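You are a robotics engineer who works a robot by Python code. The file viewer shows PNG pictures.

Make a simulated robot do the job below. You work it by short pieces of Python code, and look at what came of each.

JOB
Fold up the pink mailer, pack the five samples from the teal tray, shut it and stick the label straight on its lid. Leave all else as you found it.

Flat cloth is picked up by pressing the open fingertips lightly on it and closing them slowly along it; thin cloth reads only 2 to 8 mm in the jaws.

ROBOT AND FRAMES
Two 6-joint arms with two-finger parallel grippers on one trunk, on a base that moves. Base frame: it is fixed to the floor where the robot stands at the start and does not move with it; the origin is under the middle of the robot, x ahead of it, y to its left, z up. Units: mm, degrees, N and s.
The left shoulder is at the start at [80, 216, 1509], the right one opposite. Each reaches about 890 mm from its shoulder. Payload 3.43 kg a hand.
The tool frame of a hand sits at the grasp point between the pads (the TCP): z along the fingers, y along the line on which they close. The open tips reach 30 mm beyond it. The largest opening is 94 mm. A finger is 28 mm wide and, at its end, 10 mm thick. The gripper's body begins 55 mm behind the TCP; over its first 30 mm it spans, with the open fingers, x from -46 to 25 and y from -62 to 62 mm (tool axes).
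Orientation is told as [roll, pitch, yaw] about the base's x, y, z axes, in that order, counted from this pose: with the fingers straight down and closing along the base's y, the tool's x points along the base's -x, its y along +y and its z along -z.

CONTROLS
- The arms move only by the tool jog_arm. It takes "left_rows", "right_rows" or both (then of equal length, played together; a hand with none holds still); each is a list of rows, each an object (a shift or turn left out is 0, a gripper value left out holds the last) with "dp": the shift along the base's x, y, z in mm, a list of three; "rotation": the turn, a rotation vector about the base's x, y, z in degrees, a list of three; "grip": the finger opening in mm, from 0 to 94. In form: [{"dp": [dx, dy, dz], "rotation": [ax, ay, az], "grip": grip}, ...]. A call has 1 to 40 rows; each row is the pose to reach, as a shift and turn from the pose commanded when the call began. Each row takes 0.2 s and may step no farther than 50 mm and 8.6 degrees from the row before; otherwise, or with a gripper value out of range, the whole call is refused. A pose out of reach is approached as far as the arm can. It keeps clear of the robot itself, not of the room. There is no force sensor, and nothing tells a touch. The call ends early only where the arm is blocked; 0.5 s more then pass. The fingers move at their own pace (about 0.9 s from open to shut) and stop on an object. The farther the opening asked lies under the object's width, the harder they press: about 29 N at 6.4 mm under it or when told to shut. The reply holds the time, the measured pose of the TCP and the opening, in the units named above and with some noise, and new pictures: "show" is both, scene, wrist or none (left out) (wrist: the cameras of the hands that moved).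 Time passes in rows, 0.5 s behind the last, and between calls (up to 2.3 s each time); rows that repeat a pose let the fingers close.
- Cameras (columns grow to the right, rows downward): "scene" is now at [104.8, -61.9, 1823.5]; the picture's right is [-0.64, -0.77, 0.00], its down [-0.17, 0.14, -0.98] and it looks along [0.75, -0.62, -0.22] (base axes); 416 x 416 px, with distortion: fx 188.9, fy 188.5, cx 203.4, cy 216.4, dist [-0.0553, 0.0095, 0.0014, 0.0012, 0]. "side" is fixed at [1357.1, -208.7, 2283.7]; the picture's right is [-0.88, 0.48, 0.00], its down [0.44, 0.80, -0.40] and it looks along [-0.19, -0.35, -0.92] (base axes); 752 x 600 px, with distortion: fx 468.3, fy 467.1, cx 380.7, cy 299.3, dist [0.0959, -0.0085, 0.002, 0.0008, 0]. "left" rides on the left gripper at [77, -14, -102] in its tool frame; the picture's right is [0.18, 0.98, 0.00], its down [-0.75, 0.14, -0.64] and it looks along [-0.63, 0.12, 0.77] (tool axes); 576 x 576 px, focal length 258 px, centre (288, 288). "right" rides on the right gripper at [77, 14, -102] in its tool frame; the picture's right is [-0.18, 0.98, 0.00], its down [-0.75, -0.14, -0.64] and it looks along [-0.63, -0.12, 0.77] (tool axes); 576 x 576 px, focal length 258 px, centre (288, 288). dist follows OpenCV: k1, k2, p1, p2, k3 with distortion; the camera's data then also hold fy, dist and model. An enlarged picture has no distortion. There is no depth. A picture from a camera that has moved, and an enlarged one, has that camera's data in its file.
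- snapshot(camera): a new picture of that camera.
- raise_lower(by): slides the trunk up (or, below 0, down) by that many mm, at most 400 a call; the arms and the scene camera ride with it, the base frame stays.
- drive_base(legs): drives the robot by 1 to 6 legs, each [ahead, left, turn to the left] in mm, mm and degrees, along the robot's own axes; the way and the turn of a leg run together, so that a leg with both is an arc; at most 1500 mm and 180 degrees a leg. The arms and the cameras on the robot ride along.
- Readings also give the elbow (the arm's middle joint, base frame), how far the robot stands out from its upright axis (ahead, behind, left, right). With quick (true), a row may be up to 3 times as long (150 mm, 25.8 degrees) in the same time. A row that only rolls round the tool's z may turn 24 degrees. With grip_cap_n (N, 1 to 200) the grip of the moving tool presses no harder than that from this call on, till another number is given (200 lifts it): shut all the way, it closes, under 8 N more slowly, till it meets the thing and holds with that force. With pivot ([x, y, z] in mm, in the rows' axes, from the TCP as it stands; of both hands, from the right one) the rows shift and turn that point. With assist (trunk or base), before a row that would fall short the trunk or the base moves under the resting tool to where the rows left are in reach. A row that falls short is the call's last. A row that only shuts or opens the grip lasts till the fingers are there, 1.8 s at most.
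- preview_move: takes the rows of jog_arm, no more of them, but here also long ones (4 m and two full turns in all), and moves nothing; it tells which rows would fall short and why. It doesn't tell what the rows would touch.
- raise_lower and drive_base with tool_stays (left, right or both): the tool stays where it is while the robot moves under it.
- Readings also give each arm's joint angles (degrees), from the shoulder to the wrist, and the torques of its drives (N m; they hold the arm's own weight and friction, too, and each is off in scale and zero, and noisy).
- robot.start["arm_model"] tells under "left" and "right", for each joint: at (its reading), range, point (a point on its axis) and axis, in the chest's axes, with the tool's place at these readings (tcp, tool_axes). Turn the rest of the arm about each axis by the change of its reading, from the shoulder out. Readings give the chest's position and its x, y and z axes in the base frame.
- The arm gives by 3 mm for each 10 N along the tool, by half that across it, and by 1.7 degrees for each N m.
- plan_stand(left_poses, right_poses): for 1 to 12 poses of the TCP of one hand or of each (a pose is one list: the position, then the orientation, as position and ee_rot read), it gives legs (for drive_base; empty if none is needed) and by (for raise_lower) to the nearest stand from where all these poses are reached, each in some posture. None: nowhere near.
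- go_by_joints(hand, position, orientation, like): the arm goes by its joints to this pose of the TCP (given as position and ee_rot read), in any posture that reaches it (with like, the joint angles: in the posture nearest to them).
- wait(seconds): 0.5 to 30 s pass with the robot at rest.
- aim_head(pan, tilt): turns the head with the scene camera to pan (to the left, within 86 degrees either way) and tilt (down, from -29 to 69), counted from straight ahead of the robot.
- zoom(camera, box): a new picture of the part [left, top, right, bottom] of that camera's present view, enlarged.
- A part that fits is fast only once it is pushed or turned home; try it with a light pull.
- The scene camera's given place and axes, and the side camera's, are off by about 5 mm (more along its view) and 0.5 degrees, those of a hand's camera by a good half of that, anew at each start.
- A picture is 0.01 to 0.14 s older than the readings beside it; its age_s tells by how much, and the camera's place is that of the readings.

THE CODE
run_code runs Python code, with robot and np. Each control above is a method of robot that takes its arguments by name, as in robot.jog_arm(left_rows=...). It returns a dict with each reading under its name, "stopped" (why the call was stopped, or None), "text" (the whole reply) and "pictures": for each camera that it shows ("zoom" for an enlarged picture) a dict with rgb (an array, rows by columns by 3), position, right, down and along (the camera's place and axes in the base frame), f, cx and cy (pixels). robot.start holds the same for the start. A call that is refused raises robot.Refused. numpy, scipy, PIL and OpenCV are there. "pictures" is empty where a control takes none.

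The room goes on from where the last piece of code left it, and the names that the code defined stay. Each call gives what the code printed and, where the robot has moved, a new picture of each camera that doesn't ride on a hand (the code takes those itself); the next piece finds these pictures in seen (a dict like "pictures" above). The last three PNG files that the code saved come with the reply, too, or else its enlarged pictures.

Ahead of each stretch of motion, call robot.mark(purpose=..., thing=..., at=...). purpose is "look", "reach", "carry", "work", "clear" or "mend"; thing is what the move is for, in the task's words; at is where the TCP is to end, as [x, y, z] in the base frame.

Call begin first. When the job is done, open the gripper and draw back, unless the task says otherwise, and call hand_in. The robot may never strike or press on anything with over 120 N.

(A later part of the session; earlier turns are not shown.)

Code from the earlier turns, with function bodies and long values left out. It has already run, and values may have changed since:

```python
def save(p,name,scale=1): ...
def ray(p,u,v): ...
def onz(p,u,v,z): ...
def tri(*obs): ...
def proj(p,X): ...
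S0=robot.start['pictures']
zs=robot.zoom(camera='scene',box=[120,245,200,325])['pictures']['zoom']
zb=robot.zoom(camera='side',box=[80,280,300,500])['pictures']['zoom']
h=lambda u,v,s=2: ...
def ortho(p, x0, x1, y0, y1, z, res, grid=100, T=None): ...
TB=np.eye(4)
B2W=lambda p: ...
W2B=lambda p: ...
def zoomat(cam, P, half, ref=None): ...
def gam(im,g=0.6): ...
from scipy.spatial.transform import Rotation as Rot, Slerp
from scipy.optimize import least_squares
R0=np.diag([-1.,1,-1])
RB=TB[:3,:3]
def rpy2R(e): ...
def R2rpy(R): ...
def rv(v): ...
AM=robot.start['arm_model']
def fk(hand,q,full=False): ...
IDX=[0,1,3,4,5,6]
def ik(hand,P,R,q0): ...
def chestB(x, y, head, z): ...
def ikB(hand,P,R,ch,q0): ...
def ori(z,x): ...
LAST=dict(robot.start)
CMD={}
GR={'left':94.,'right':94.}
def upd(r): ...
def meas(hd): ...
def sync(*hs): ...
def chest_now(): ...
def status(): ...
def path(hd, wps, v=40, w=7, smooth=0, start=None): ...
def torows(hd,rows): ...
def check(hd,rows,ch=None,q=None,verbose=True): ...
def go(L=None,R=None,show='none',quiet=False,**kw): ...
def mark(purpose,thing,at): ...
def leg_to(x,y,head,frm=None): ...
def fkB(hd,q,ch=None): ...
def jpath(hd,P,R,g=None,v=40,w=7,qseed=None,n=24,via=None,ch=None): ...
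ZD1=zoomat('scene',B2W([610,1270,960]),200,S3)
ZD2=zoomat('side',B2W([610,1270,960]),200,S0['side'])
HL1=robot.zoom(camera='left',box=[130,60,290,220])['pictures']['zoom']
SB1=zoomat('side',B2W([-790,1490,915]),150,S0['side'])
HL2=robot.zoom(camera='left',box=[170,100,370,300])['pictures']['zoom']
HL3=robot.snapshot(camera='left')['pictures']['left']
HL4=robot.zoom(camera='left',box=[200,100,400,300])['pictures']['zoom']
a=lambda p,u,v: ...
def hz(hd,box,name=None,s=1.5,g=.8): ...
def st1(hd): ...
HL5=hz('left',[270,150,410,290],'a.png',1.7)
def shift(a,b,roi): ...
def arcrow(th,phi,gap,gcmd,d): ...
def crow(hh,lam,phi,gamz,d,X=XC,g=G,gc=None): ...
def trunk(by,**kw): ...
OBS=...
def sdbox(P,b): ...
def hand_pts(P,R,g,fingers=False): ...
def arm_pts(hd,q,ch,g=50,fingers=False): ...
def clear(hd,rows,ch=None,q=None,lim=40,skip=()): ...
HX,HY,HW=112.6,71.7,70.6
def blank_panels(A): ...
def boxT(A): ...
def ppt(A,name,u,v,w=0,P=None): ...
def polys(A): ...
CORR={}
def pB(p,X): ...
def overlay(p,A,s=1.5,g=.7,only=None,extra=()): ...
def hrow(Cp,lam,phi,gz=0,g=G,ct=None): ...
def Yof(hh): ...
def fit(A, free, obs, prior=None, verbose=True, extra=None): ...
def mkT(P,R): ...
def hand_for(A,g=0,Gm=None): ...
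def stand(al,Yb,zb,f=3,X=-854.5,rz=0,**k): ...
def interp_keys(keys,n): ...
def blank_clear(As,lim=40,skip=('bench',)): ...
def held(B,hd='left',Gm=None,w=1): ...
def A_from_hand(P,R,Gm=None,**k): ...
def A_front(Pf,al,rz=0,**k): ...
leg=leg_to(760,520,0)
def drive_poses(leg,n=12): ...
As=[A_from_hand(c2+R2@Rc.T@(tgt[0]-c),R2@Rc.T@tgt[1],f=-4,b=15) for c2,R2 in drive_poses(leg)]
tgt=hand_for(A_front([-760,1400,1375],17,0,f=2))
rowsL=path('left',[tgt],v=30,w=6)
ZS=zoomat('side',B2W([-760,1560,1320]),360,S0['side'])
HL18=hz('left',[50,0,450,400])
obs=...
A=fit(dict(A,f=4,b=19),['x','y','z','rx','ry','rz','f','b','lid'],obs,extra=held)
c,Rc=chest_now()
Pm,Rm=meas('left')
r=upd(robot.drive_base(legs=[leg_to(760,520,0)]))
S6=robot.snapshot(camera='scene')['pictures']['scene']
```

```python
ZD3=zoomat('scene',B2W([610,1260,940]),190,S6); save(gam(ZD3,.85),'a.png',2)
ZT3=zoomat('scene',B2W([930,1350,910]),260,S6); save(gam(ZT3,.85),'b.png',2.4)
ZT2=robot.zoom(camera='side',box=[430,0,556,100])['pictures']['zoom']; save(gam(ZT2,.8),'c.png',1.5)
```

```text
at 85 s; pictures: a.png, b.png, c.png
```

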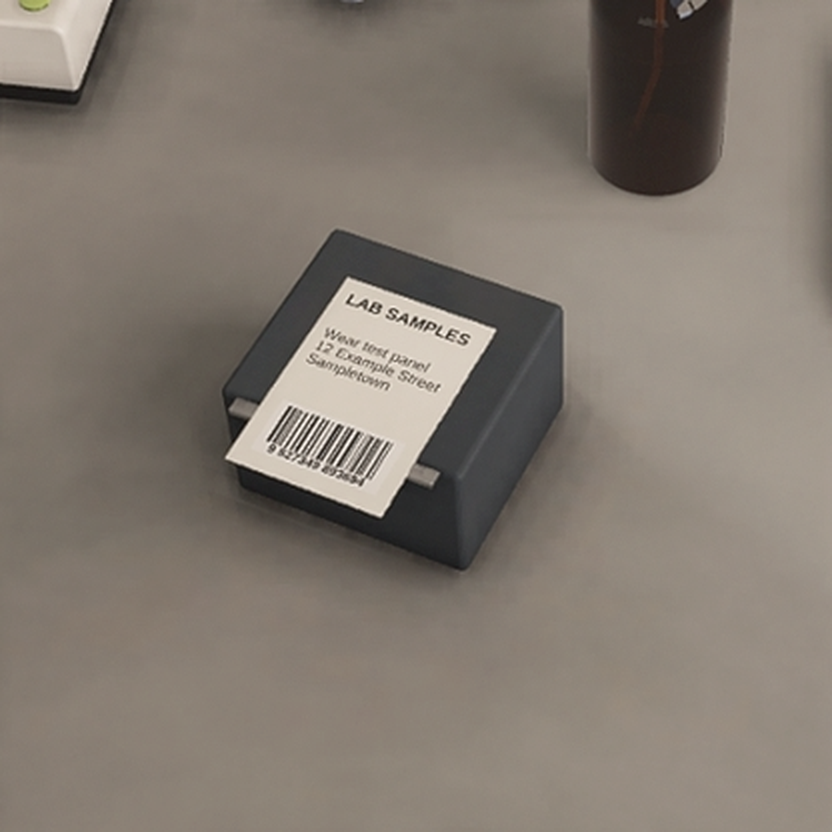

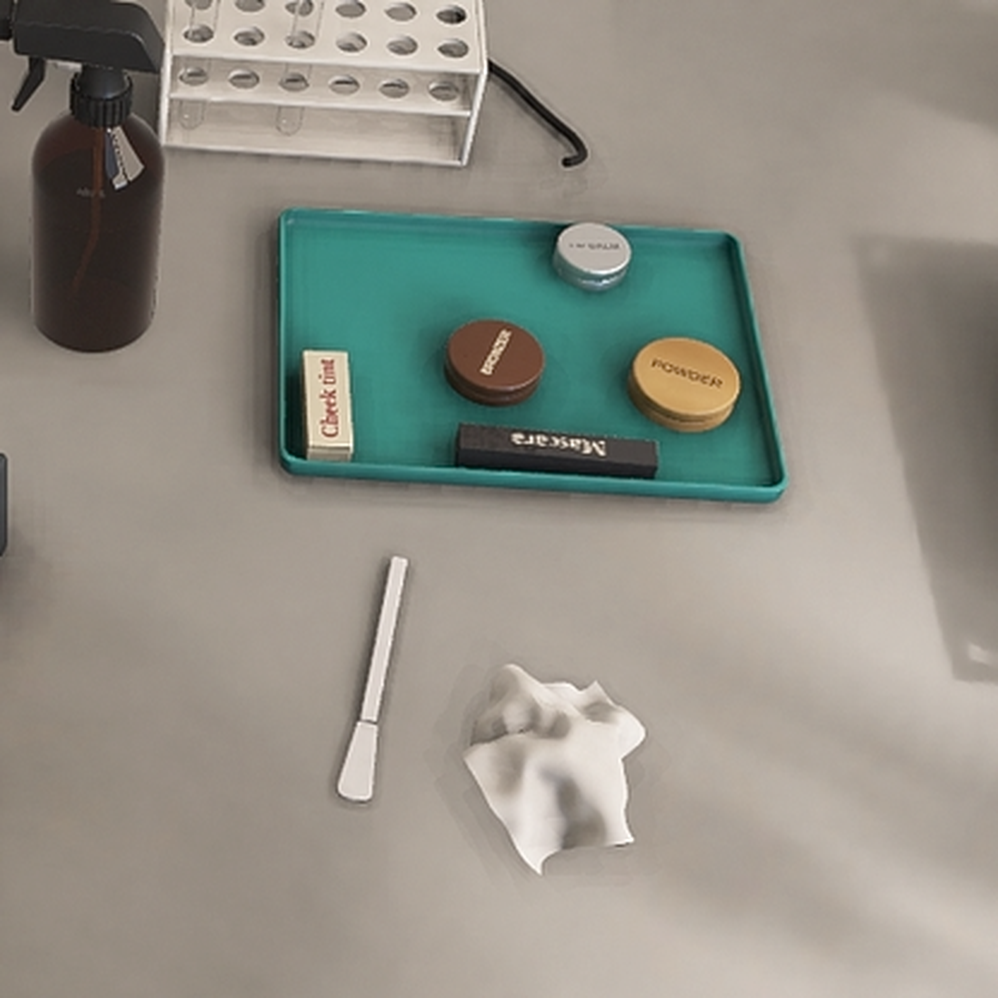

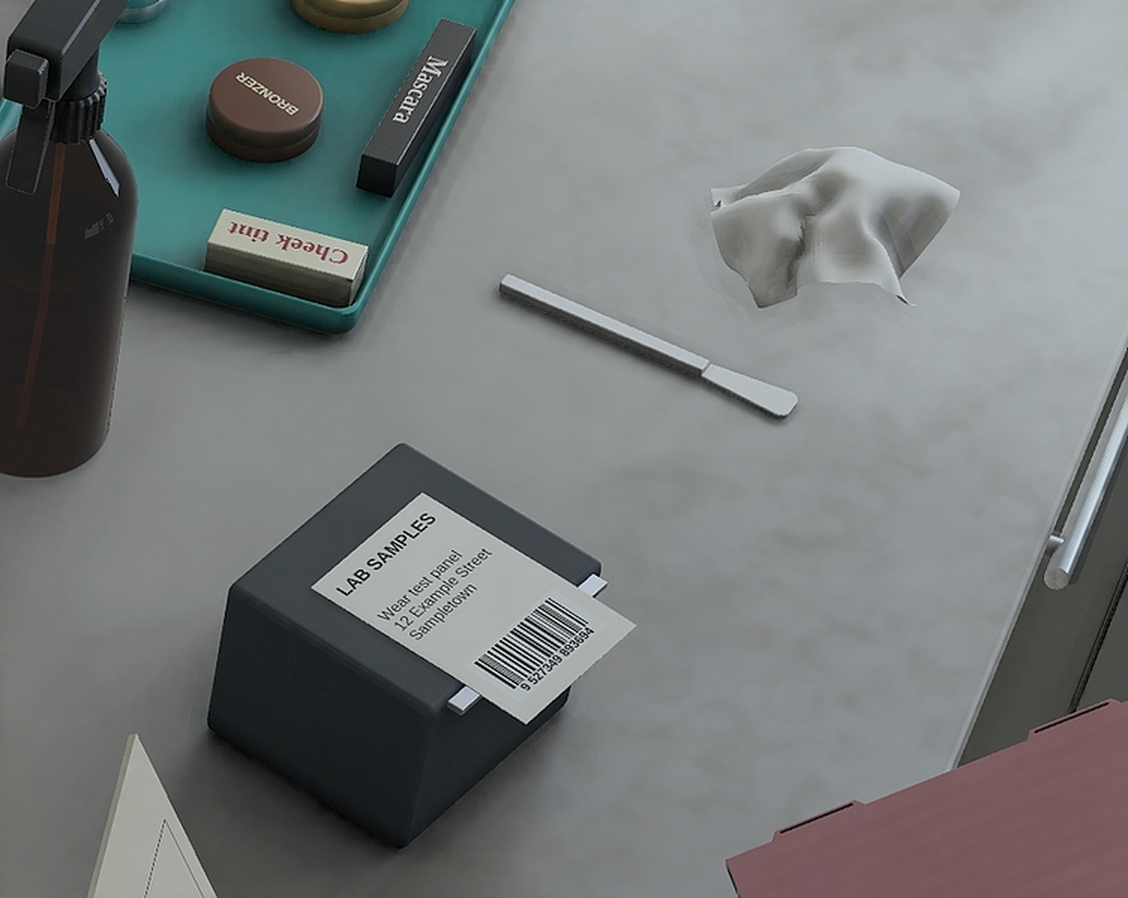

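```python
def fix(p,cam,par=None):
    x=CORR.get(cam) if par is None else par
    if x is None or p.get('fixed'): return p
    Rm=np.stack([p['right'],p['down'],p['along']],1); R2=Rm@rv(x[:3])
    return dict(p,position=np.array(p['position'])+Rm@x[3:],right=R2[:,0],down=R2[:,1],along=R2[:,2],fixed=True)
PTS=[ # (list of (cam,pic,scale,u,v), known z or None)
([('scene',zs,2,259,264),('side',zb,1,341,377)],902),([('scene',zs,2,218,303),('side',zb,1,403,407)],902),([('scene',zs,2,466,290),('side',zb,1,449,199),('left',HL1,1.7,185,348)],902),([('scene',zs,2,431,332),('side',zb,1,508,225),('left',HL1,1.7,406,441),('left',HL3,1.7,301,194)],902),
([('scene',zs,2,52,299),('side',zb,1,344,563)],902),([('scene',zs,2,130,235),('side',zb,1,235,508)],902),([('scene',zs,2,633,295),('side',zb,1,499,73)],902),([('scene',zs,2,583,372),('side',zb,1,599,113)],902),
([('left',HL1,1.7,738,563),('left',HL2,1.7,735,37),('left',HL3,1.7,582,246),('left',HL4,1.7,700,223),('left',HL5,1.7,709,178),('side',SB1,1.4,796,366)],902),
([('left',HL1,1.7,735,891),('left',HL2,1.7,656,396),('left',HL4,1.7,523,831),('side',SB1,1.4,625,683)],902),
([('scene',ZD1,2,300,378),('side',ZD2,1.5,430,422),('scene',ZD3,2,345,277)],None),([('scene',ZD1,2,442,334),('side',ZD2,1.5,567,309),('scene',ZD3,2,496,326)],None),
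([('scene',ZD1,2,397,530),('side',ZD2,1.5,692,591),('scene',ZD3,2,224,460)],None),([('scene',ZD1,2,549,480),('side',ZD2,1.5,827,470),('scene',ZD3,2,382,518)],None),
([('scene',ZD1,2,703,218),('side',ZD2,1.5,668,45),('scene',ZT3,2.4,399,557)],906),
([('scene',ZT3,2.4,303,350),('side',ZT2,1.5,208,241),('scene',ZD1,2,478,145)],None),([('scene',ZT3,2.4,352,446),('side',ZT2,1.5,369,248),('scene',ZD1,2,594,174)],None),
([('scene',ZT3,2.4,538,874),('side',ZT2,1.5,916,306)],None),([('scene',ZT3,2.4,633,841),('side',ZT2,1.5,960,191)],None),([('scene',ZD1,2,335,609),('side',ZD2,1.5,540,741)],901)]
cams=['scene','side','left']; SIG={'scene':(.5,5),'side':(.5,5),'left':(.3,3)}
def ba(x,out=False):
    par={c_:x[6*i:6*i+6] for i,c_ in enumerate(cams)}; res=[];Xs=[]
    for ob,zk in PTS:
        rays=[ray(fix(p,c_,par[c_]),*h(u,v,s)) for c_,p,s,u,v in ob]
        A_=sum(np.eye(3)-np.outer(d,d) for o,d in rays); b_=sum((np.eye(3)-np.outer(d,d))@o for o,d in rays)
        if zk: A_[2,2]+=4;b_[2]+=4*zk
        X=np.linalg.solve(A_,b_); Xs.append(W2B(X))
        for o,d in rays: v=X-o; res+=list((v-d*(v@d))/0.8)
        if zk: res.append((X[2]-zk)*2/0.8)
    if out: return Xs,np.abs(res).max()*.8,np.std(res)*.8
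    for c_ in cams: res+=list(par[c_][:3]/SIG[c_][0])+list(par[c_][3:]/SIG[c_][1])
    return np.array(res)
s=least_squares(ba,np.zeros(18),loss='soft_l1'); 
with np.printoptions(precision=2): print(s.x.reshape(3,6))
Xs,m,sd_=ba(s.x,True); print(m,sd_); print(np.array(Xs))
for i,c_ in enumerate(cams): CORR[c_]=s.x[6*i:6*i+6]
```

```text
[[-0.06  0.38 -0.16  1.58  2.57  1.3 ]
 [-0.19 -0.02  0.12  1.79 -2.87 -2.42]
 [-0.34 -0.17 -0.01  1.52 -2.91  2.89]]
1.6466870707756698 0.348950406834942
[[ -961.8  1614.3   902. ]
 [ -961.6  1539.    902.1]
 [ -748.   1611.8   902. ]
 [ -748.3  1536.5   902.1]
 [-1115.2  1512.    902.1]
 [-1115.8  1640.1   901.9]
 [ -593.3  1638.    901.9]
 [ -592.3  1507.2   902. ]
 [ -745.1  1432.3   902. ]
 [ -844.7  1432.9   902.1]
 [  579.9  1310.9   976.4]
 [  651.9  1286.3   975.7]
 [  542.8  1203.6   974.1]
 [  615.3  1178.6   973.4]
 [  884.2  1311.1   906. ]
 [  832.6  1440.9   919.9]
 [  858.6  1372.2   919.8]
 [  945.4  1132.2   901.4]
 [  981.   1132.3   935.2]
 [  536.   1242.4   901. ]]
at 85 s; pictures: none, as the robot has not moved
```

```python
_zoomat=zoomat
def snap(cam): return fix(robot.snapshot(camera=cam)['pictures'][cam],cam)
def zb_(cam,Pb,half): return fix(_zoomat(cam,B2W(Pb),half),cam)
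_hz=hz
def hz(hd,box,name=None,s=1.5,g=.8): return fix(_hz(hd,box,name,s,g),hd)
zz=zb_('scene',[750,1230,900],480); SITE0=zz
save(ortho(zz,250,1250,950,1650,900,0.9,50,TB),'a.png')
for n,a_,b_ in [('cloth a',(538,874),(916,306)),('cloth b',(633,841),(960,191)),('cloth c',(466,750),(757,307)),('cloth d',(598,680),(711,189)),('spat tip',(352,800),(790,412))]:
    X,e=tri((fix(ZT3,'scene'),*h(*a_,2.4)),(fix(ZT2,'side'),*h(*b_,1.5))); print(n,W2B(X),e)
```

```text
cloth a [ 945.4 1132.2  901.4] [0.4, 0.4]
cloth b [ 981.  1132.3  935.2] [0.5, 0.5]
cloth c [ 915.2 1198.9  901.3] [1.1, 1.1]
cloth d [ 981.3 1242.9  903.7] [0.5, 0.5]
spat tip [ 859.5 1166.   898.9] [0.1, 0.1]
at 85 s; pictures: a.png
```

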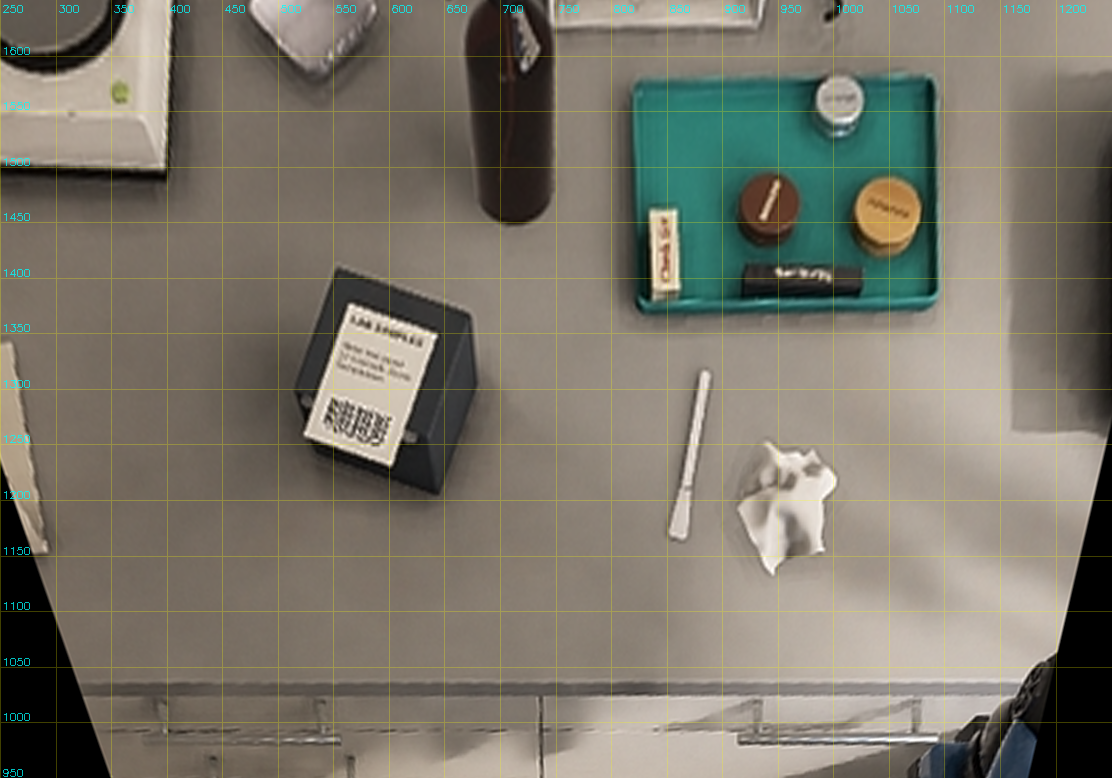

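```python
OBS.update(disp=(530,685,1176,1350,900,978),tissue=(912,1005,1130,1248,900,935),spat=(848,892,1162,1320,900,907),tray=(818,1095,1368,1585,900,928),spray=(665,755,1445,1525,900,1125),card=(-165,294,1085,1345,900,1190))
tau=np.radians(30)
GE=mkT([150,44,0],ori([-np.cos(tau),-np.sin(tau),0],[-np.sin(tau),np.cos(tau),0]))  # right tool in the back wall's frame
def tool_on(A,panel,Gm,back=0):
    T=boxT(A)@blank_panels(A)[panel][0]@Gm; return T[:3,3]-back*T[:3,2],T[:3,:3]
def margin(hd,q):
    rg=np.array(AM[hd]['range'])[IDX].copy(); rg[2,0]=20; x=np.array(q)[IDX]
    return float(min(np.min(x-rg[:,0]),np.min(rg[:,1]-x),abs(q[5])+5))
ch=chest_now(); res=[]
for rz in (-35,-50,-65):
  for al in (10,25,40):
    for Pf in ([560,980,1130],[620,1000,1130],[600,960,1100],[640,1040,1180]):
        A_=A_front(Pf,al,rz,f=3,b=20)
        ql,el=ikB('left',*hand_for(A_)[:2],ch,[0,0,0,120,0,-70,80])
        for seed in ([0,0,0,100,0,-50,60],[0,0,0,100,0,-50,-60]):
            q=np.array(seed,float);m=999;qs=[]
            for b in (20,50,80,110,135):
                q,e=ikB('right',*tool_on(dict(A_,b=b),'back',GE),ch,q); m=min(m,margin('right',q) if e<1 else -e); qs.append(q)
            res.append((min(m,margin('left',ql) if el<1 else -el),rz,al,Pf,ql.round().tolist(),qs[0].round().tolist(),qs[-1].round().tolist()))
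res.sort(key=lambda t:-t[0])
for t in res[:10]: print(round(t[0]),t[1:])
```

```text
6 (-35, 40, [640, 1040, 1180], [-30.0, -7.0, 0.0, 141.0, -19.0, -87.0, 88.0], [11.0, 24.0, 0.0, 44.0, -82.0, 98.0, -4.0], [0.0, -3.0, 0.0, 115.0, -134.0, 73.0, -56.0])
6 (-35, 25, [600, 960, 1100], [-32.0, -38.0, 0.0, 137.0, -31.0, -40.0, 113.0], [9.0, 12.0, 0.0, 60.0, 91.0, -95.0, 166.0], [-12.0, -19.0, 0.0, 120.0, 38.0, -50.0, 114.0])
6 (-35, 40, [620, 1000, 1130], [-31.0, -19.0, 0.0, 141.0, -20.0, -75.0, 93.0], [9.0, 21.0, 0.0, 38.0, -83.0, 97.0, -13.0], [-4.0, -10.0, 0.0, 114.0, -134.0, 64.0, -60.0])
5 (-35, 40, [600, 960, 1100], [-32.0, -30.0, 0.0, 142.0, -22.0, -66.0, 98.0], [7.0, 16.0, 0.0, 39.0, -82.0, 96.0, -17.0], [-9.0, -17.0, 0.0, 114.0, -134.0, 56.0, -61.0])
4 (-35, 10, [600, 960, 1100], [-31.0, -42.0, 0.0, 127.0, -65.0, -20.0, 153.0], [10.0, 9.0, 0.0, 78.0, 85.0, -94.0, 168.0], [-16.0, -21.0, 0.0, 124.0, 28.0, -43.0, 111.0])
3 (-50, 40, [620, 1000, 1130], [-15.0, -23.0, 0.0, 144.0, 5.0, -70.0, 65.0], [11.0, -1.0, 0.0, 68.0, -77.0, 84.0, -7.0], [-16.0, -22.0, 0.0, 123.0, -154.0, 46.0, -36.0])
3 (-50, 40, [640, 1040, 1180], [-17.0, -10.0, 0.0, 144.0, 3.0, -84.0, 68.0], [13.0, 2.0, 0.0, 74.0, -78.0, 84.0, 3.0], [-9.0, -15.0, 0.0, 127.0, -151.0, 59.0, -37.0])
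2 (-35, 25, [620, 1000, 1130], [-30.0, -29.0, 0.0, 138.0, -24.0, -48.0, 104.0], [11.0, 18.0, 0.0, 58.0, 91.0, -96.0, 170.0], [-6.0, -12.0, 0.0, 120.0, 39.0, -58.0, 114.0])
2 (-50, 40, [600, 960, 1100], [-11.0, -34.0, 0.0, 144.0, 9.0, -60.0, 60.0], [8.0, -5.0, 0.0, 66.0, -75.0, 83.0, -14.0], [-25.0, -28.0, 0.0, 121.0, -162.0, 36.0, -27.0])
2 (-50, 40, [600, 960, 1100], [-11.0, -34.0, 0.0, 144.0, 9.0, -60.0, 60.0], [8.0, -5.0, 0.0, 66.0, -75.0, 83.0, -14.0], [-25.0, -28.0, 0.0, 121.0, -162.0, 36.0, -27.0])
at 85 s; pictures: none, as the robot has not moved
```

```python
def ika(hd,P,R,ch,branch=-1):
    # analytic-ish seed then refine
    c,Rc=ch; p=Rc.T@(np.array(P)-c); r=Rc.T@R; s=1 if hd=='left' else -1
    W=p-205*r[:,2]; d=W-np.array([79.7,s*215.6,0.2]); az=np.arctan2(d[1],d[0]); rr_=np.hypot(d[0],d[1]); D=np.linalg.norm(d)
    a_,b_=364.3,319.8
    if D>a_+b_-1 or D<200: return None
    bend=np.pi-np.arccos((a_*a_+b_*b_-D*D)/(2*a_*b_)); up=np.arctan2(rr_,-d[2])-np.arccos((a_*a_+D*D-b_*b_)/(2*a_*D))
    j2=np.degrees(up)-5.83; j4=np.degrees(bend)+12.45
    Rf=rv([0,0,np.degrees(az)])@rv([0,-(j2+j4),0])   # forearm frame, -z along the forearm
    M=Rf.T@r@R0
    e=Rot.from_matrix(M).as_euler('ZYZ',degrees=True)  # Rz(a)Ry(b)Rz(c), b>=0
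    j5,j6,j7=e[0],-e[1],e[2]
    if branch>0: j5,j6,j7=j5+180,-j6,j7+180
    wr=lambda x:(x+180)%360-180
    return np.array([s*np.degrees(az),j2,0,j4,wr(j5),j6,s*wr(j7)])
for hd in('left','right'): print(ika(hd,*meas(hd),chest_now()),LAST[hd+'_joint angles'])
A_=A_front([600,960,1100],25,-35,f=3,b=20); print(ika('right',*tool_on(A_,'back',GE),ch))
```

```text
[ 69.5  19.9   0.  134.5   9.3 -82.4  78.5] [69.4, 20.3, 0.0, 134.2, 9.0, -82.6, 78.5]
[  18.1  -10.8    0.   120.1   -0.  -109.1  -18.1] [18.1, -10.7, 0.0, 120.1, 0.1, -109.4, -18.1]
[  9.2  11.5   0.   60.3 -91.1 -94.7 166.3]
at 85 s; pictures: none, as the robot has not moved
```

```python
_ika=ika
def ika(hd,P,R,ch,branch=-1):
    q=_ika(hd,P,R,ch,branch)
    if q is not None and hd=='right': q[4]*=-1
    return q
def mg(hd,q):
    if q is None: return -99
    rg=np.array(AM[hd]['range'])[IDX].copy(); rg[2,0]=25; x=q[IDX]
    m=np.minimum(x-rg[:,0],rg[:,1]-x); m[2]=min(x[2]-25,2*(147-x[2]))
    return float(min(m.min(),abs(q[5])))
def A_gen(Pf,al,rz,ry,**k):
    Rr=rv([0,0,rz])@rv([-al,0,0])@rv([0,ry,0]); c=np.array(Pf,float)+Rr@[0,HY,0]
    return dict(dict(x=c[0],y=c[1],z=c[2],rx=-al,rz=rz,ry=ry),**k)
rng=np.random.default_rng(0); res=[]
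for i in range(5000):
    Pf=[rng.uniform(500,760),rng.uniform(920,1150),rng.uniform(1050,1280)];al=rng.uniform(0,50);rz=rng.uniform(-65,-10);ry=rng.uniform(-25,25)
    A_=A_gen(Pf,al,rz,ry,f=3,b=20); ql=ika('left',*hand_for(A_)[:2],ch); m=mg('left',ql)
    if m<8: continue
    qs=[ika('right',*tool_on(dict(A_,b=b),'back',GE,bk),ch) for b,bk in ((20,70),(20,0),(80,0),(135,0))]
    m=min([m]+[mg('right',q) for q in qs])
    if m<5: continue
    zmin=min(X[:,2].min() for X in polys(A_).values())
    if zmin>990: res.append((m,np.round(Pf).tolist(),round(al),round(rz),round(ry),round(zmin),ql.round().tolist(),qs[1].round().tolist(),qs[-1].round().tolist()))
res.sort(key=lambda t:-t[0])
for t in res[:12]: print(round(t[0]),t[1:])
```

```text
29 ([625.0, 1046.0, 1117.0], 23, -62, 15, 1000, [12.0, -22.0, 0.0, 123.0, 60.0, -58.0, 2.0], [7.0, -7.0, 0.0, 71.0, 118.0, -70.0, 141.0], [-42.0, -22.0, 0.0, 111.0, -67.0, -34.0, -130.0])
29 ([562.0, 1032.0, 1108.0], 16, -55, 15, 1005, [24.0, -26.0, 0.0, 119.0, 73.0, -58.0, -9.0], [0.0, -2.0, 0.0, 70.0, 112.0, -69.0, 142.0], [-44.0, -18.0, 0.0, 107.0, -66.0, -29.0, -139.0])
28 ([568.0, 982.0, 1183.0], 13, -52, 23, 1053, [29.0, -35.0, 0.0, 132.0, 79.0, -60.0, -16.0], [1.0, -9.0, 0.0, 86.0, 113.0, -70.0, 143.0], [-51.0, -24.0, 0.0, 117.0, -80.0, -34.0, -129.0])
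25 ([509.0, 1084.0, 1149.0], 19, -53, 18, 1030, [28.0, -15.0, 0.0, 120.0, 66.0, -65.0, 0.0], [-9.0, 9.0, 0.0, 60.0, 119.0, -63.0, 139.0], [-43.0, -7.0, 0.0, 102.0, -56.0, -29.0, -147.0])
25 ([552.0, 1039.0, 1106.0], 7, -52, 19, 1008, [25.0, -24.0, 0.0, 109.0, 91.0, -55.0, -25.0], [1.0, 2.0, 0.0, 70.0, 107.0, -70.0, 137.0], [-42.0, -16.0, 0.0, 103.0, -84.0, -25.0, -130.0])
25 ([532.0, 1062.0, 1112.0], 19, -55, 13, 1011, [27.0, -19.0, 0.0, 118.0, 67.0, -64.0, -1.0], [-5.0, 2.0, 0.0, 66.0, 115.0, -63.0, 142.0], [-44.0, -12.0, 0.0, 104.0, -56.0, -32.0, -147.0])
24 ([671.0, 1042.0, 1146.0], 18, -63, 24, 1003, [3.0, -23.0, 0.0, 122.0, 68.0, -48.0, -8.0], [15.0, -6.0, 0.0, 71.0, 118.0, -78.0, 135.0], [-37.0, -26.0, 0.0, 110.0, -92.0, -31.0, -109.0])
23 ([508.0, 1128.0, 1199.0], 30, -54, 21, 1043, [24.0, -3.0, 0.0, 125.0, 51.0, -75.0, 13.0], [-14.0, 14.0, 0.0, 51.0, 134.0, -63.0, 135.0], [-42.0, -1.0, 0.0, 101.0, -49.0, -31.0, -144.0])
23 ([559.0, 975.0, 1136.0], 6, -54, 16, 1049, [35.0, -34.0, 0.0, 121.0, 88.0, -67.0, -20.0], [2.0, -13.0, 0.0, 94.0, 102.0, -67.0, 148.0], [-56.0, -24.0, 0.0, 117.0, -74.0, -42.0, -141.0])
23 ([637.0, 1142.0, 1172.0], 6, -63, 24, 1053, [8.0, -7.0, 0.0, 104.0, 85.0, -51.0, -16.0], [9.0, 6.0, 0.0, 73.0, 110.0, -68.0, 138.0], [-29.0, -11.0, 0.0, 105.0, -80.0, -23.0, -136.0])
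23 ([635.0, 1095.0, 1197.0], 6, -60, 24, 1078, [8.0, -15.0, 0.0, 117.0, 80.0, -48.0, -10.0], [11.0, 1.0, 0.0, 84.0, 107.0, -70.0, 146.0], [-31.0, -17.0, 0.0, 115.0, -70.0, -23.0, -146.0])
23 ([529.0, 1143.0, 1188.0], 18, -56, 21, 1059, [23.0, -4.0, 0.0, 115.0, 65.0, -65.0, 3.0], [-7.0, 12.0, 0.0, 61.0, 120.0, -60.0, 139.0], [-39.0, -1.0, 0.0, 101.0, -56.0, -30.0, -149.0])
at 85 s; pictures: none, as the robot has not moved
```

```python
def seqq(hd,poses,ch,branch):
    Q=[ika(hd,p[0],p[1],ch,branch) for p in poses]
    if any(q is None for q in Q): return None,-99
    Q=np.array(Q)
    if len(Q)>1 and np.abs(np.diff(Q,axis=0)).max()>60: return Q,-50
    return Q,min(mg(hd,q) for q in Q)
for br in (-1,1):
  rng=np.random.default_rng(1); res=[]
  for i in range(5000):
    Pf=[rng.uniform(500,760),rng.uniform(920,1150),rng.uniform(1030,1280)];al=rng.uniform(-10,50);rz=rng.uniform(-65,0);ry=rng.uniform(-15,25)
    A_=A_gen(Pf,al,rz,ry,f=3,b=20); ql=ika('left',*hand_for(A_)[:2],ch); m=mg('left',ql)
    if m<10: continue
    Q,m2=seqq('right',[tool_on(dict(A_,b=b),'back',GE,bk) for b,bk in ((20,70),(20,0),(45,0),(70,0),(95,0),(115,0),(135,0))],ch,br)
    m=min(m,m2)
    if m<5: continue
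    zmin=min(X[:,2].min() for X in polys(A_).values())
    if zmin>990: res.append((m,np.round(Pf).tolist(),round(al),round(rz),round(ry),round(zmin),ql.round().tolist(),Q[1].round().tolist(),Q[-1].round().tolist()))
  res.sort(key=lambda t:-t[0]); print('branch',br)
  for t in res[:8]: print(round(t[0]),t[1:])
```

```text
branch -1
22 ([677.0, 1131.0, 1111.0], 16, -53, 9, 1035, [-10.0, -12.0, 0.0, 112.0, 40.0, -31.0, 33.0], [17.0, 21.0, 0.0, 48.0, 98.0, -84.0, 150.0], [-8.0, -10.0, 0.0, 108.0, 26.0, -28.0, 123.0])
20 ([544.0, 1069.0, 1224.0], 12, -38, 22, 1099, [9.0, -25.0, 0.0, 133.0, 48.0, -35.0, 19.0], [-1.0, 21.0, 0.0, 59.0, 108.0, -80.0, 150.0], [-25.0, -7.0, 0.0, 112.0, 19.0, -20.0, 132.0])
20 ([727.0, 1143.0, 1227.0], 30, -56, 23, 1064, [-15.0, -0.0, 0.0, 127.0, 19.0, -61.0, 40.0], [16.0, 13.0, 0.0, 56.0, 119.0, -81.0, 152.0], [-7.0, -14.0, 0.0, 116.0, 22.0, -23.0, 145.0])
19 ([542.0, 1022.0, 1140.0], 28, -40, 12, 1016, [8.0, -30.0, 0.0, 137.0, 30.0, -47.0, 35.0], [-2.0, 13.0, 0.0, 51.0, 110.0, -81.0, 152.0], [-28.0, -14.0, 0.0, 111.0, 15.0, -26.0, 147.0])
19 ([685.0, 1080.0, 1160.0], 15, -52, 16, 1054, [-13.0, -20.0, 0.0, 123.0, 36.0, -29.0, 33.0], [19.0, 10.0, 0.0, 66.0, 103.0, -86.0, 153.0], [-9.0, -20.0, 0.0, 117.0, 30.0, -20.0, 121.0])
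19 ([682.0, 1116.0, 1042.0], 11, -58, 2, 1005, [-6.0, -13.0, 0.0, 100.0, 70.0, -31.0, 9.0], [19.0, 13.0, 0.0, 58.0, 91.0, -80.0, 152.0], [-13.0, -14.0, 0.0, 106.0, 3.0, -25.0, 140.0])
19 ([528.0, 1000.0, 1202.0], 12, -36, 20, 1088, [14.0, -38.0, 0.0, 137.0, 62.0, -32.0, 4.0], [-2.0, 12.0, 0.0, 71.0, 105.0, -81.0, 153.0], [-31.0, -15.0, 0.0, 117.0, 11.0, -19.0, 138.0])
19 ([548.0, 1090.0, 1130.0], 3, -37, 8, 1086, [3.0, -23.0, 0.0, 115.0, 74.0, -19.0, 6.0], [2.0, 28.0, 0.0, 53.0, 90.0, -83.0, 153.0], [-21.0, -3.0, 0.0, 107.0, 22.0, -31.0, 115.0])
branch 1
19 ([709.0, 1124.0, 1254.0], 44, -50, 17, 1022, [-22.0, 10.0, 0.0, 134.0, 0.0, -91.0, 54.0], [13.0, 9.0, 0.0, 63.0, -62.0, 80.0, -8.0], [-2.0, -11.0, 0.0, 123.0, -145.0, 47.0, -33.0])
18 ([726.0, 1127.0, 1252.0], 33, -48, 23, 1077, [-23.0, 2.0, 0.0, 133.0, 1.0, -69.0, 54.0], [16.0, 17.0, 0.0, 53.0, -63.0, 87.0, -20.0], [1.0, -11.0, 0.0, 118.0, -137.0, 37.0, -51.0])
18 ([624.0, 1144.0, 1244.0], 17, -39, 12, 1153, [-12.0, -6.0, 0.0, 131.0, 6.0, -49.0, 66.0], [9.0, 34.0, 0.0, 47.0, -81.0, 88.0, -17.0], [-7.0, 5.0, 0.0, 113.0, -146.0, 50.0, -59.0])
18 ([738.0, 1083.0, 1269.0], 7, -54, 24, 1147, [-21.0, -14.0, 0.0, 130.0, 25.0, -29.0, 42.0], [26.0, 9.0, 0.0, 86.0, -76.0, 87.0, -18.0], [1.0, -20.0, 0.0, 130.0, -141.0, 26.0, -70.0])
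18 ([597.0, 1127.0, 1212.0], 6, -42, 23, 1095, [-1.0, -15.0, 0.0, 120.0, 55.0, -24.0, 13.0], [6.0, 30.0, 0.0, 46.0, -75.0, 85.0, -39.0], [-16.0, -4.0, 0.0, 106.0, -138.0, 18.0, -75.0])
17 ([674.0, 1063.0, 1172.0], 29, -50, 19, 1024, [-16.0, -19.0, 0.0, 134.0, 13.0, -48.0, 47.0], [14.0, 9.0, 0.0, 55.0, -66.0, 87.0, -29.0], [-12.0, -22.0, 0.0, 115.0, -145.0, 20.0, -50.0])
17 ([524.0, 1106.0, 1202.0], -8, -33, 21, 1109, [5.0, -18.0, 0.0, 111.0, 125.0, -19.0, -51.0], [-1.0, 39.0, 0.0, 43.0, -84.0, 86.0, -43.0], [-20.0, 3.0, 0.0, 100.0, -124.0, 19.0, -103.0])
17 ([685.0, 1097.0, 1245.0], 41, -47, 7, 1042, [-24.0, 7.0, 0.0, 139.0, -5.0, -94.0, 67.0], [15.0, 12.0, 0.0, 68.0, -73.0, 86.0, 4.0], [1.0, -6.0, 0.0, 125.0, -142.0, 65.0, -40.0])
at 85 s; pictures: none, as the robot has not moved
```

```python
Aair=A_gen([650,1100,1135],18,-50,11,f=3,b=20)
ql=ika('left',*hand_for(Aair)[:2],ch); Q,m2=seqq('right',[tool_on(dict(Aair,b=b),'back',GE,bk) for b,bk in ((20,70),(20,0),(45,0),(70,0),(95,0),(115,0),(135,0))],ch,-1)
print(ql.round(),mg('left',ql),m2); print(Q.round())
def qpath(hd,qs,end=None,g=None,v=42,w=7.5,n=12,smooth=0.0):
    ch=chest_now(); q0,_=ikB(hd,*CMD[hd],ch,LAST[hd+'_joint angles']); qs=[q0]+[np.array(q,float) for q in qs]
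    if end is not None: qs[-1],e=ikB(hd,end[0],end[1],ch,qs[-1]); assert e<1,e
    from scipy.interpolate import PchipInterpolator
    d=np.r_[0,np.cumsum([np.abs(b_-a_).max()+1e-3 for a_,b_ in zip(qs,qs[1:])])]; F=PchipInterpolator(d/d[-1],np.array(qs)) if len(qs)>2 else (lambda s:qs[0]+(qs[1]-qs[0])*s)
    g=GR[hd] if g is None else g; S=np.linspace(0,1,n*len(qs))[1:]
    wps=[(*fkB(hd,F(s),ch),GR[hd]+(g-GR[hd])*s) for s in S]
    if end is not None: wps[-1]=(end[0],end[1],g)
    return path(hd,wps,v,w)
rowsL=qpath('left',[[22,10,0,134,12,-58,55],ql],end=hand_for(Aair),v=40,w=6)
clear('left',rowsL); As=[A_from_hand(p,r_,f=2,b=19) for p,r_,g in rowsL]; blank_clear(As,lim=100)
print([int(min(X[:,2].min() for X in polys(a_).values())) for a_ in As])
print('nearest to the robot axis',[int(min(np.linalg.norm(X[:,:2]-ch[0][:2],axis=1).min() for X in polys(a_).values())) for a_ in As])
print(robot.preview_move(left_rows=torows('left',rowsL))['text'])
pre=tool_on(Aair,'back',GE,110); print(pre[0],ika('right',*pre,ch))
rowsR=qpath('right',[ika('right',*pre,ch)],end=pre,g=40,v=40,w=8); clear('right',rowsR); print(np.array([r_[0] for r_ in rowsR])[::3])
print(robot.preview_move(right_rows=torows('right',rowsR))['text'])
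```

```text
[ -8. -17.   0. 122.  33. -35.  38.] 34.915317066255966 18.11933501689927
[[ 23.  15.   0.  54.  98. -93. 153.]
 [ 14.  16.   0.  56. 101. -84. 154.]
 [ 14.   9.   0.  77.  87. -77. 148.]
 [ 11.   2.   0.  94.  73. -68. 141.]
 [  5.  -5.   0. 106.  58. -56. 132.]
 [ -3. -10.   0. 112.  44. -43. 127.]
 [-12. -13.   0. 112.  24. -28. 128.]]
left n 22 ikerr 0.0 jump 4 min [ -8. -17.   0. 122.   9. -81.  38.] max [ 65.  20.   0. 135.  33. -35.  77.] end [ -8. -17.   0. 122.  33. -35.  38.]
  clearances {}
  blank clearances {'spray': (32, 'dl', 20)}
[1331, 1329, 1325, 1320, 1314, 1308, 1301, 1293, 1285, 1276, 1267, 1256, 1240, 1219, 1197, 1174, 1151, 1128, 1106, 1084, 1063, 1043]
nearest to the robot axis [691, 688, 684, 678, 671, 664, 656, 647, 637, 626, 614, 601, 587, 569, 549, 528, 506, 483, 458, 433, 406, 378]
every row is in reach
[ 977.9 1052.5 1049. ] [ 28.7  16.6   0.   51.7  95.6 -98.2 152.3]
right n 26 ikerr 0.0 jump 8 min [  19.  -10.    0.   52.    4. -109.  -11.] max [ 29.  17.   0. 117.  96. -98. 152.] end [ 29.  17.   0.  52.  96. -98. 152.]
  clearances {}
[[1039.8  879.5 1000.5]
 [1011.4  902.2  978.8]
 [ 986.3  922.5  968.4]
 [ 966.   942.1  967.5]
 [ 951.8  961.8  974.2]
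 [ 944.7  982.1  986.9]
 [ 945.2 1003.1 1003.7]
 [ 953.8 1024.5 1022.8]
 [ 970.6 1045.6 1042.6]]
right hand would fall short: row 25, 26 (row 25: joint 3 at its end (1 is at the shoulder); short by 9.0 mm and 281.0 degrees; another posture of the arm reaches the last pose; with assist the robot looks for a place from which the rows are in reach)
at 85 s; pictures: scene, side
```

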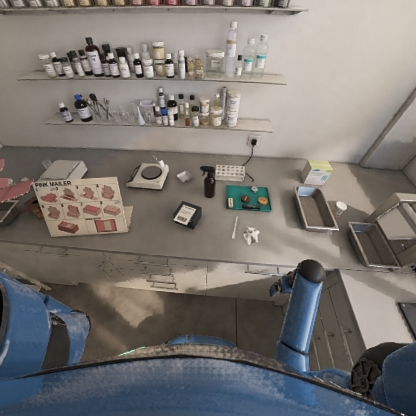

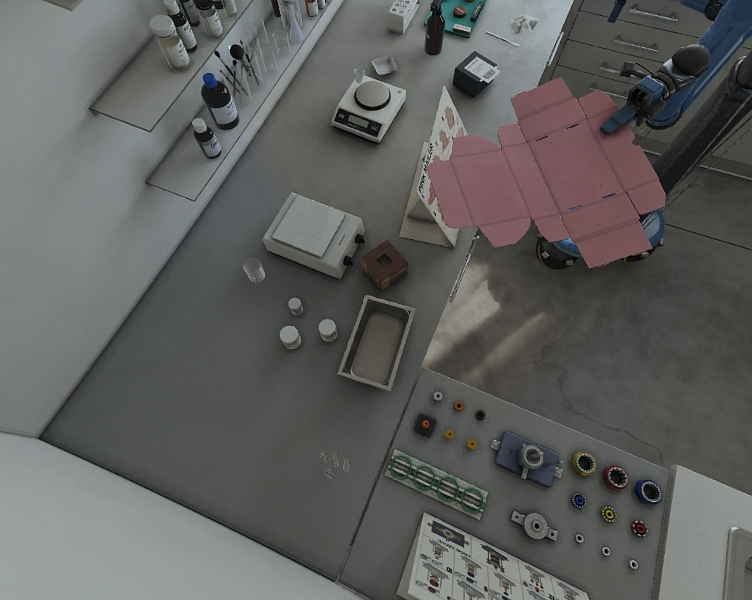

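```python
def torows(hd,rows):
    P0,Rr=CMD[hd]; out=[]; prev=np.zeros(3)
    for p,r,g in rows:
        v=Rot.from_matrix(r@Rr.T).as_rotvec(degrees=True); n=np.linalg.norm(v)
        if n>1e-6:
            alt=v-360*v/n
            if np.linalg.norm(alt-prev)<np.linalg.norm(v-prev): v=alt
        prev=v; out.append(dict(dp=B2W(p-P0).tolist(),rotation=(RB@v).tolist(),grip=float(np.clip(g,0,94))))
    return out
from matplotlib.path import Path as MPath
```

```text
Traceback (most recent call last):
  File "code69", line 10, in <module>
    from matplotlib.path import Path as MPath
ModuleNotFoundError: No module named 'matplotlib'
at 85 s; pictures: none, as the robot has not moved
```

```python
def poly_dist(Q,poly):
    poly=np.array(poly,float);a_=poly;b_=np.roll(poly,-1,0);e=b_-a_
    d=Q[:,None,:2]-a_[None];t=np.clip((d*e).sum(2)/(e*e).sum(1),0,1);de=np.linalg.norm(d-t[...,None]*e,axis=2).min(1)
    y=Q[:,1][:,None];cond=(a_[:,1]>y)!=(b_[:,1]>y);xi=a_[:,0]+(y-a_[:,1])*e[:,0]/np.where(e[:,1]==0,1e-9,e[:,1])
    inside=(cond&(Q[:,0][:,None]<xi)).sum(1)%2==1
    return np.hypot(np.where(inside,0,de),Q[:,2])
def hand_pts(P,R,g,fingers=False):
    L=[]
    for x in(-14,14):
        for y in(-53,-27,0,27,53):
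            for z in(-64,-90,-120): L.append((x,y,z,10))
    for y in (-8,8):
        for z in (-65,-95): L.append((-36,y,z,10))
    L+= [(0,0,-150,44),(85,0,-112,28),(55,0,-125,14)]
    if fingers:
        for s in(-1,1):
            for x in(-9,9):
                for z in np.arange(25,-56,-8): L.append((x,s*(g/2+(5 if z>10 else 7 if z>-30 else 9)),z,5 if z>10 else 7 if z>-30 else 9))
    L=np.array(L,float); return P+L[:,:3]@R.T,L[:,3]
NBODY=len(hand_pts(np.zeros(3),np.eye(3),0)[1])
def hb(hd,row,A,ch=None,arm=True):
    """distance of hand parts to each panel"""
    H,rad=hand_pts(row[0],row[1],max(row[2],5.5),True); nm=['body']*(NBODY-2)+['cam']*2+['fing']*(len(rad)-NBODY)
    if arm:
        q=ika(hd,row[0],row[1],chest_now() if ch is None else ch)
        if q is not None:
            Aa,ra,n2=arm_pts(hd,q,chest_now() if ch is None else ch); H=np.vstack([H,Aa[:18]]);rad=np.r_[rad,ra[:18]];nm=nm+['arm']*18
    nm=np.array(nm);T=boxT(A);out={}
    for k,(M,pl) in blank_panels(A).items():
        Mi=np.linalg.inv(T@M);d=poly_dist(H@Mi[:3,:3].T+Mi[:3,3],pl)-rad-1
        for part in set(nm): out[(k,str(part))]=d[nm==part].min()
    return out
def hbs(hd,rows,As,lim=12,skip=(),ch=None):
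    best={}
    for i,r_ in enumerate(rows):
        A_=As if isinstance(As,dict) else As[min(i,len(As)-1)]
        for k,d in hb(hd,r_,A_,ch).items():
            if k in skip: continue
            if d<lim and (k not in best or d<best[k][0]): best[k]=(round(float(d),1),i)
    print('  ',hd,'to blank',best)
def hh(rowsL,rowsR):
    n=max(len(rowsL),len(rowsR));m=(1e9,0);ch=chest_now()
    for i in range(n):
        S=[]
        for hd,rows in(('left',rowsL),('right',rowsR)):
            r_=rows[min(i,len(rows)-1)];q=ika(hd,r_[0],r_[1],ch);Aa,ra,_=arm_pts(hd,q,ch,max(r_[2],5.5),True);S.append((Aa,ra))
        d=(np.linalg.norm(S[0][0][:,None]-S[1][0][None],axis=2)-S[0][1][:,None]-S[1][1][None]).min(); m=min(m,(round(float(d),1),i))
    print('   arm to arm',m)
rowsL=qpath('left',[[25,14,0,133,12,-60,57],[0,2,0,129,20,-44,42],ql],end=hand_for(Aair),v=40,w=6)
clear('left',rowsL); As=[A_from_hand(p,r_,f=2,b=19) for p,r_,g in rowsL]; blank_clear(As,lim=100)
hbs('right',rowsR,As,lim=50); hh(rowsL,rowsR)
print(robot.preview_move(left_rows=torows('left',rowsL+[rowsL[-1]]*(len(rowsR)-len(rowsL))),right_rows=torows('right',rowsR))['text'],len(rowsL),len(rowsR))
Af=[dict(Aair,b=b) for b in (20,50,80,110,125,135)]
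hbs('right',[(*tool_on(a_,'back',GE),7) for a_ in Af],Af,lim=25); hbs('left',[hand_for(Aair,7)]*6,Af,lim=25); hh([hand_for(Aair,7)],[(*tool_on(a_,'back',GE),7) for a_ in Af])
```

```text
left n 23 ikerr 0.0 jump 4 min [ -8. -17.   0. 122.   9. -81.  38.] max [ 65.  20.   0. 135.  33. -35.  77.] end [ -8. -17.   0. 122.  33. -35.  38.]
  clearances {}
  blank clearances {'spray': (45, 'dl', 22)}
   right to blank {('ir', 'fing'): (30.5, 21), ('ebr', 'fing'): (48.8, 23)}
   arm to arm (257.0, 22)
every row is in reach 23 26
   right to blank {('back', 'fing'): (10.2, 0), ('ebr', 'fing'): (2.5, 5), ('dr', 'cam'): (11.7, 5), ('sr', 'fing'): (4.8, 5), ('base', 'fing'): (16.9, 5), ('sr', 'body'): (17.3, 5), ('pr', 'body'): (11.0, 5), ('ir', 'body'): (-3.3, 5), ('pr', 'fing'): (17.9, 5), ('ir', 'fing'): (19.6, 5)}
   left to blank {('base', 'fing'): (14.7, 5), ('front', 'body'): (17.9, 0), ('front', 'fing'): (2.5, 5), ('efr', 'body'): (21.2, 0), ('efr', 'fing'): (17.7, 0)}
   arm to arm (120.5, 5)
at 85 s; pictures: scene, side
```

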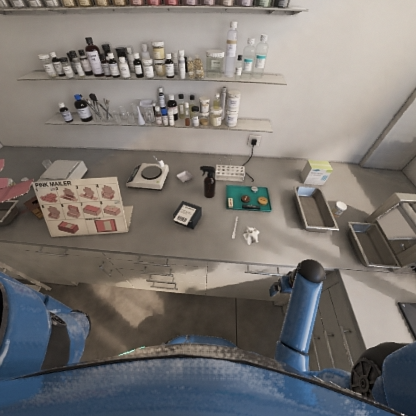

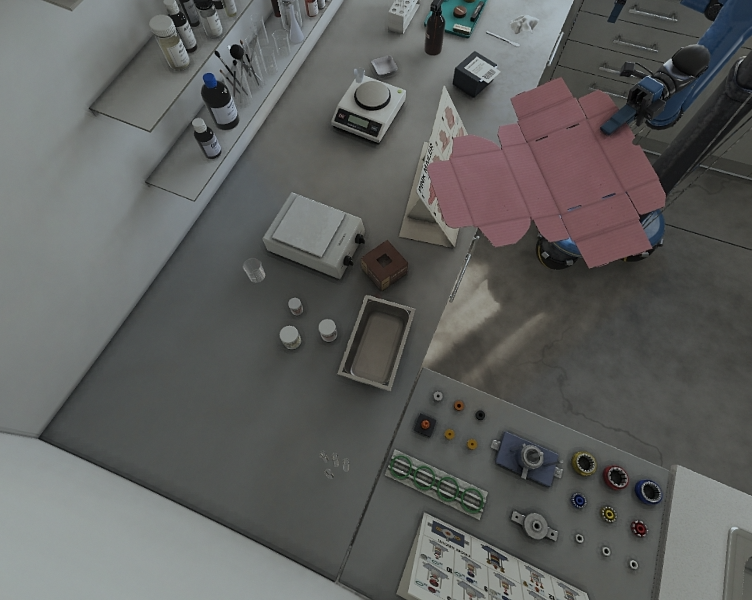

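```python
mark('reach','back ear of the pink mailer',tool_on(Aair,'back',GE)[0])
go(L=rowsL,R=rowsR)
A=A_from_hand(*meas('left'),f=3,b=20)
ZC=zb_('scene',[800,1170,1090],420); save(overlay(ZC,A,2.5),'a.png')
HR1=snap('right'); save(overlay(HR1,A,1.7),'b.png')
ZS=zb_('side',[750,1130,1090],400); save(overlay(ZS,A,1.5),'c.png')
```

```text
t 91.2 chest [ 747.4  524.2 1508.3] head 0.04
left P [ 654.3 1022.5 1139.4] err [-1.1  0.9 -0.2] rerr [ 0.  -0.   0.2] z [0.43, 0.86, -0.26] x [0.81, -0.5, -0.3] gap 7.2 q [-8.0, -17.0, 0.0, 122.0, 33.0, -35.0, 38.0] tq [0.38, 3.27, 0.38, 8.92, 0.27, 1.17, 0.1]
right P [ 979.5 1054.9 1049.2] err [1.5 2.4 0.2] rerr [ 0.1  0.  -0. ] z [-0.91, 0.39, 0.14] x [0.41, 0.91, 0.12] gap 40.0 q [29.0, 17.0, 0.0, 52.0, 96.0, -98.0, 152.0] tq [0.67, 13.89, 0.56, 8.65, 1.18, -0.42, 0.02]
at 91 s; pictures: scene, side, a.png, b.png, c.png
```

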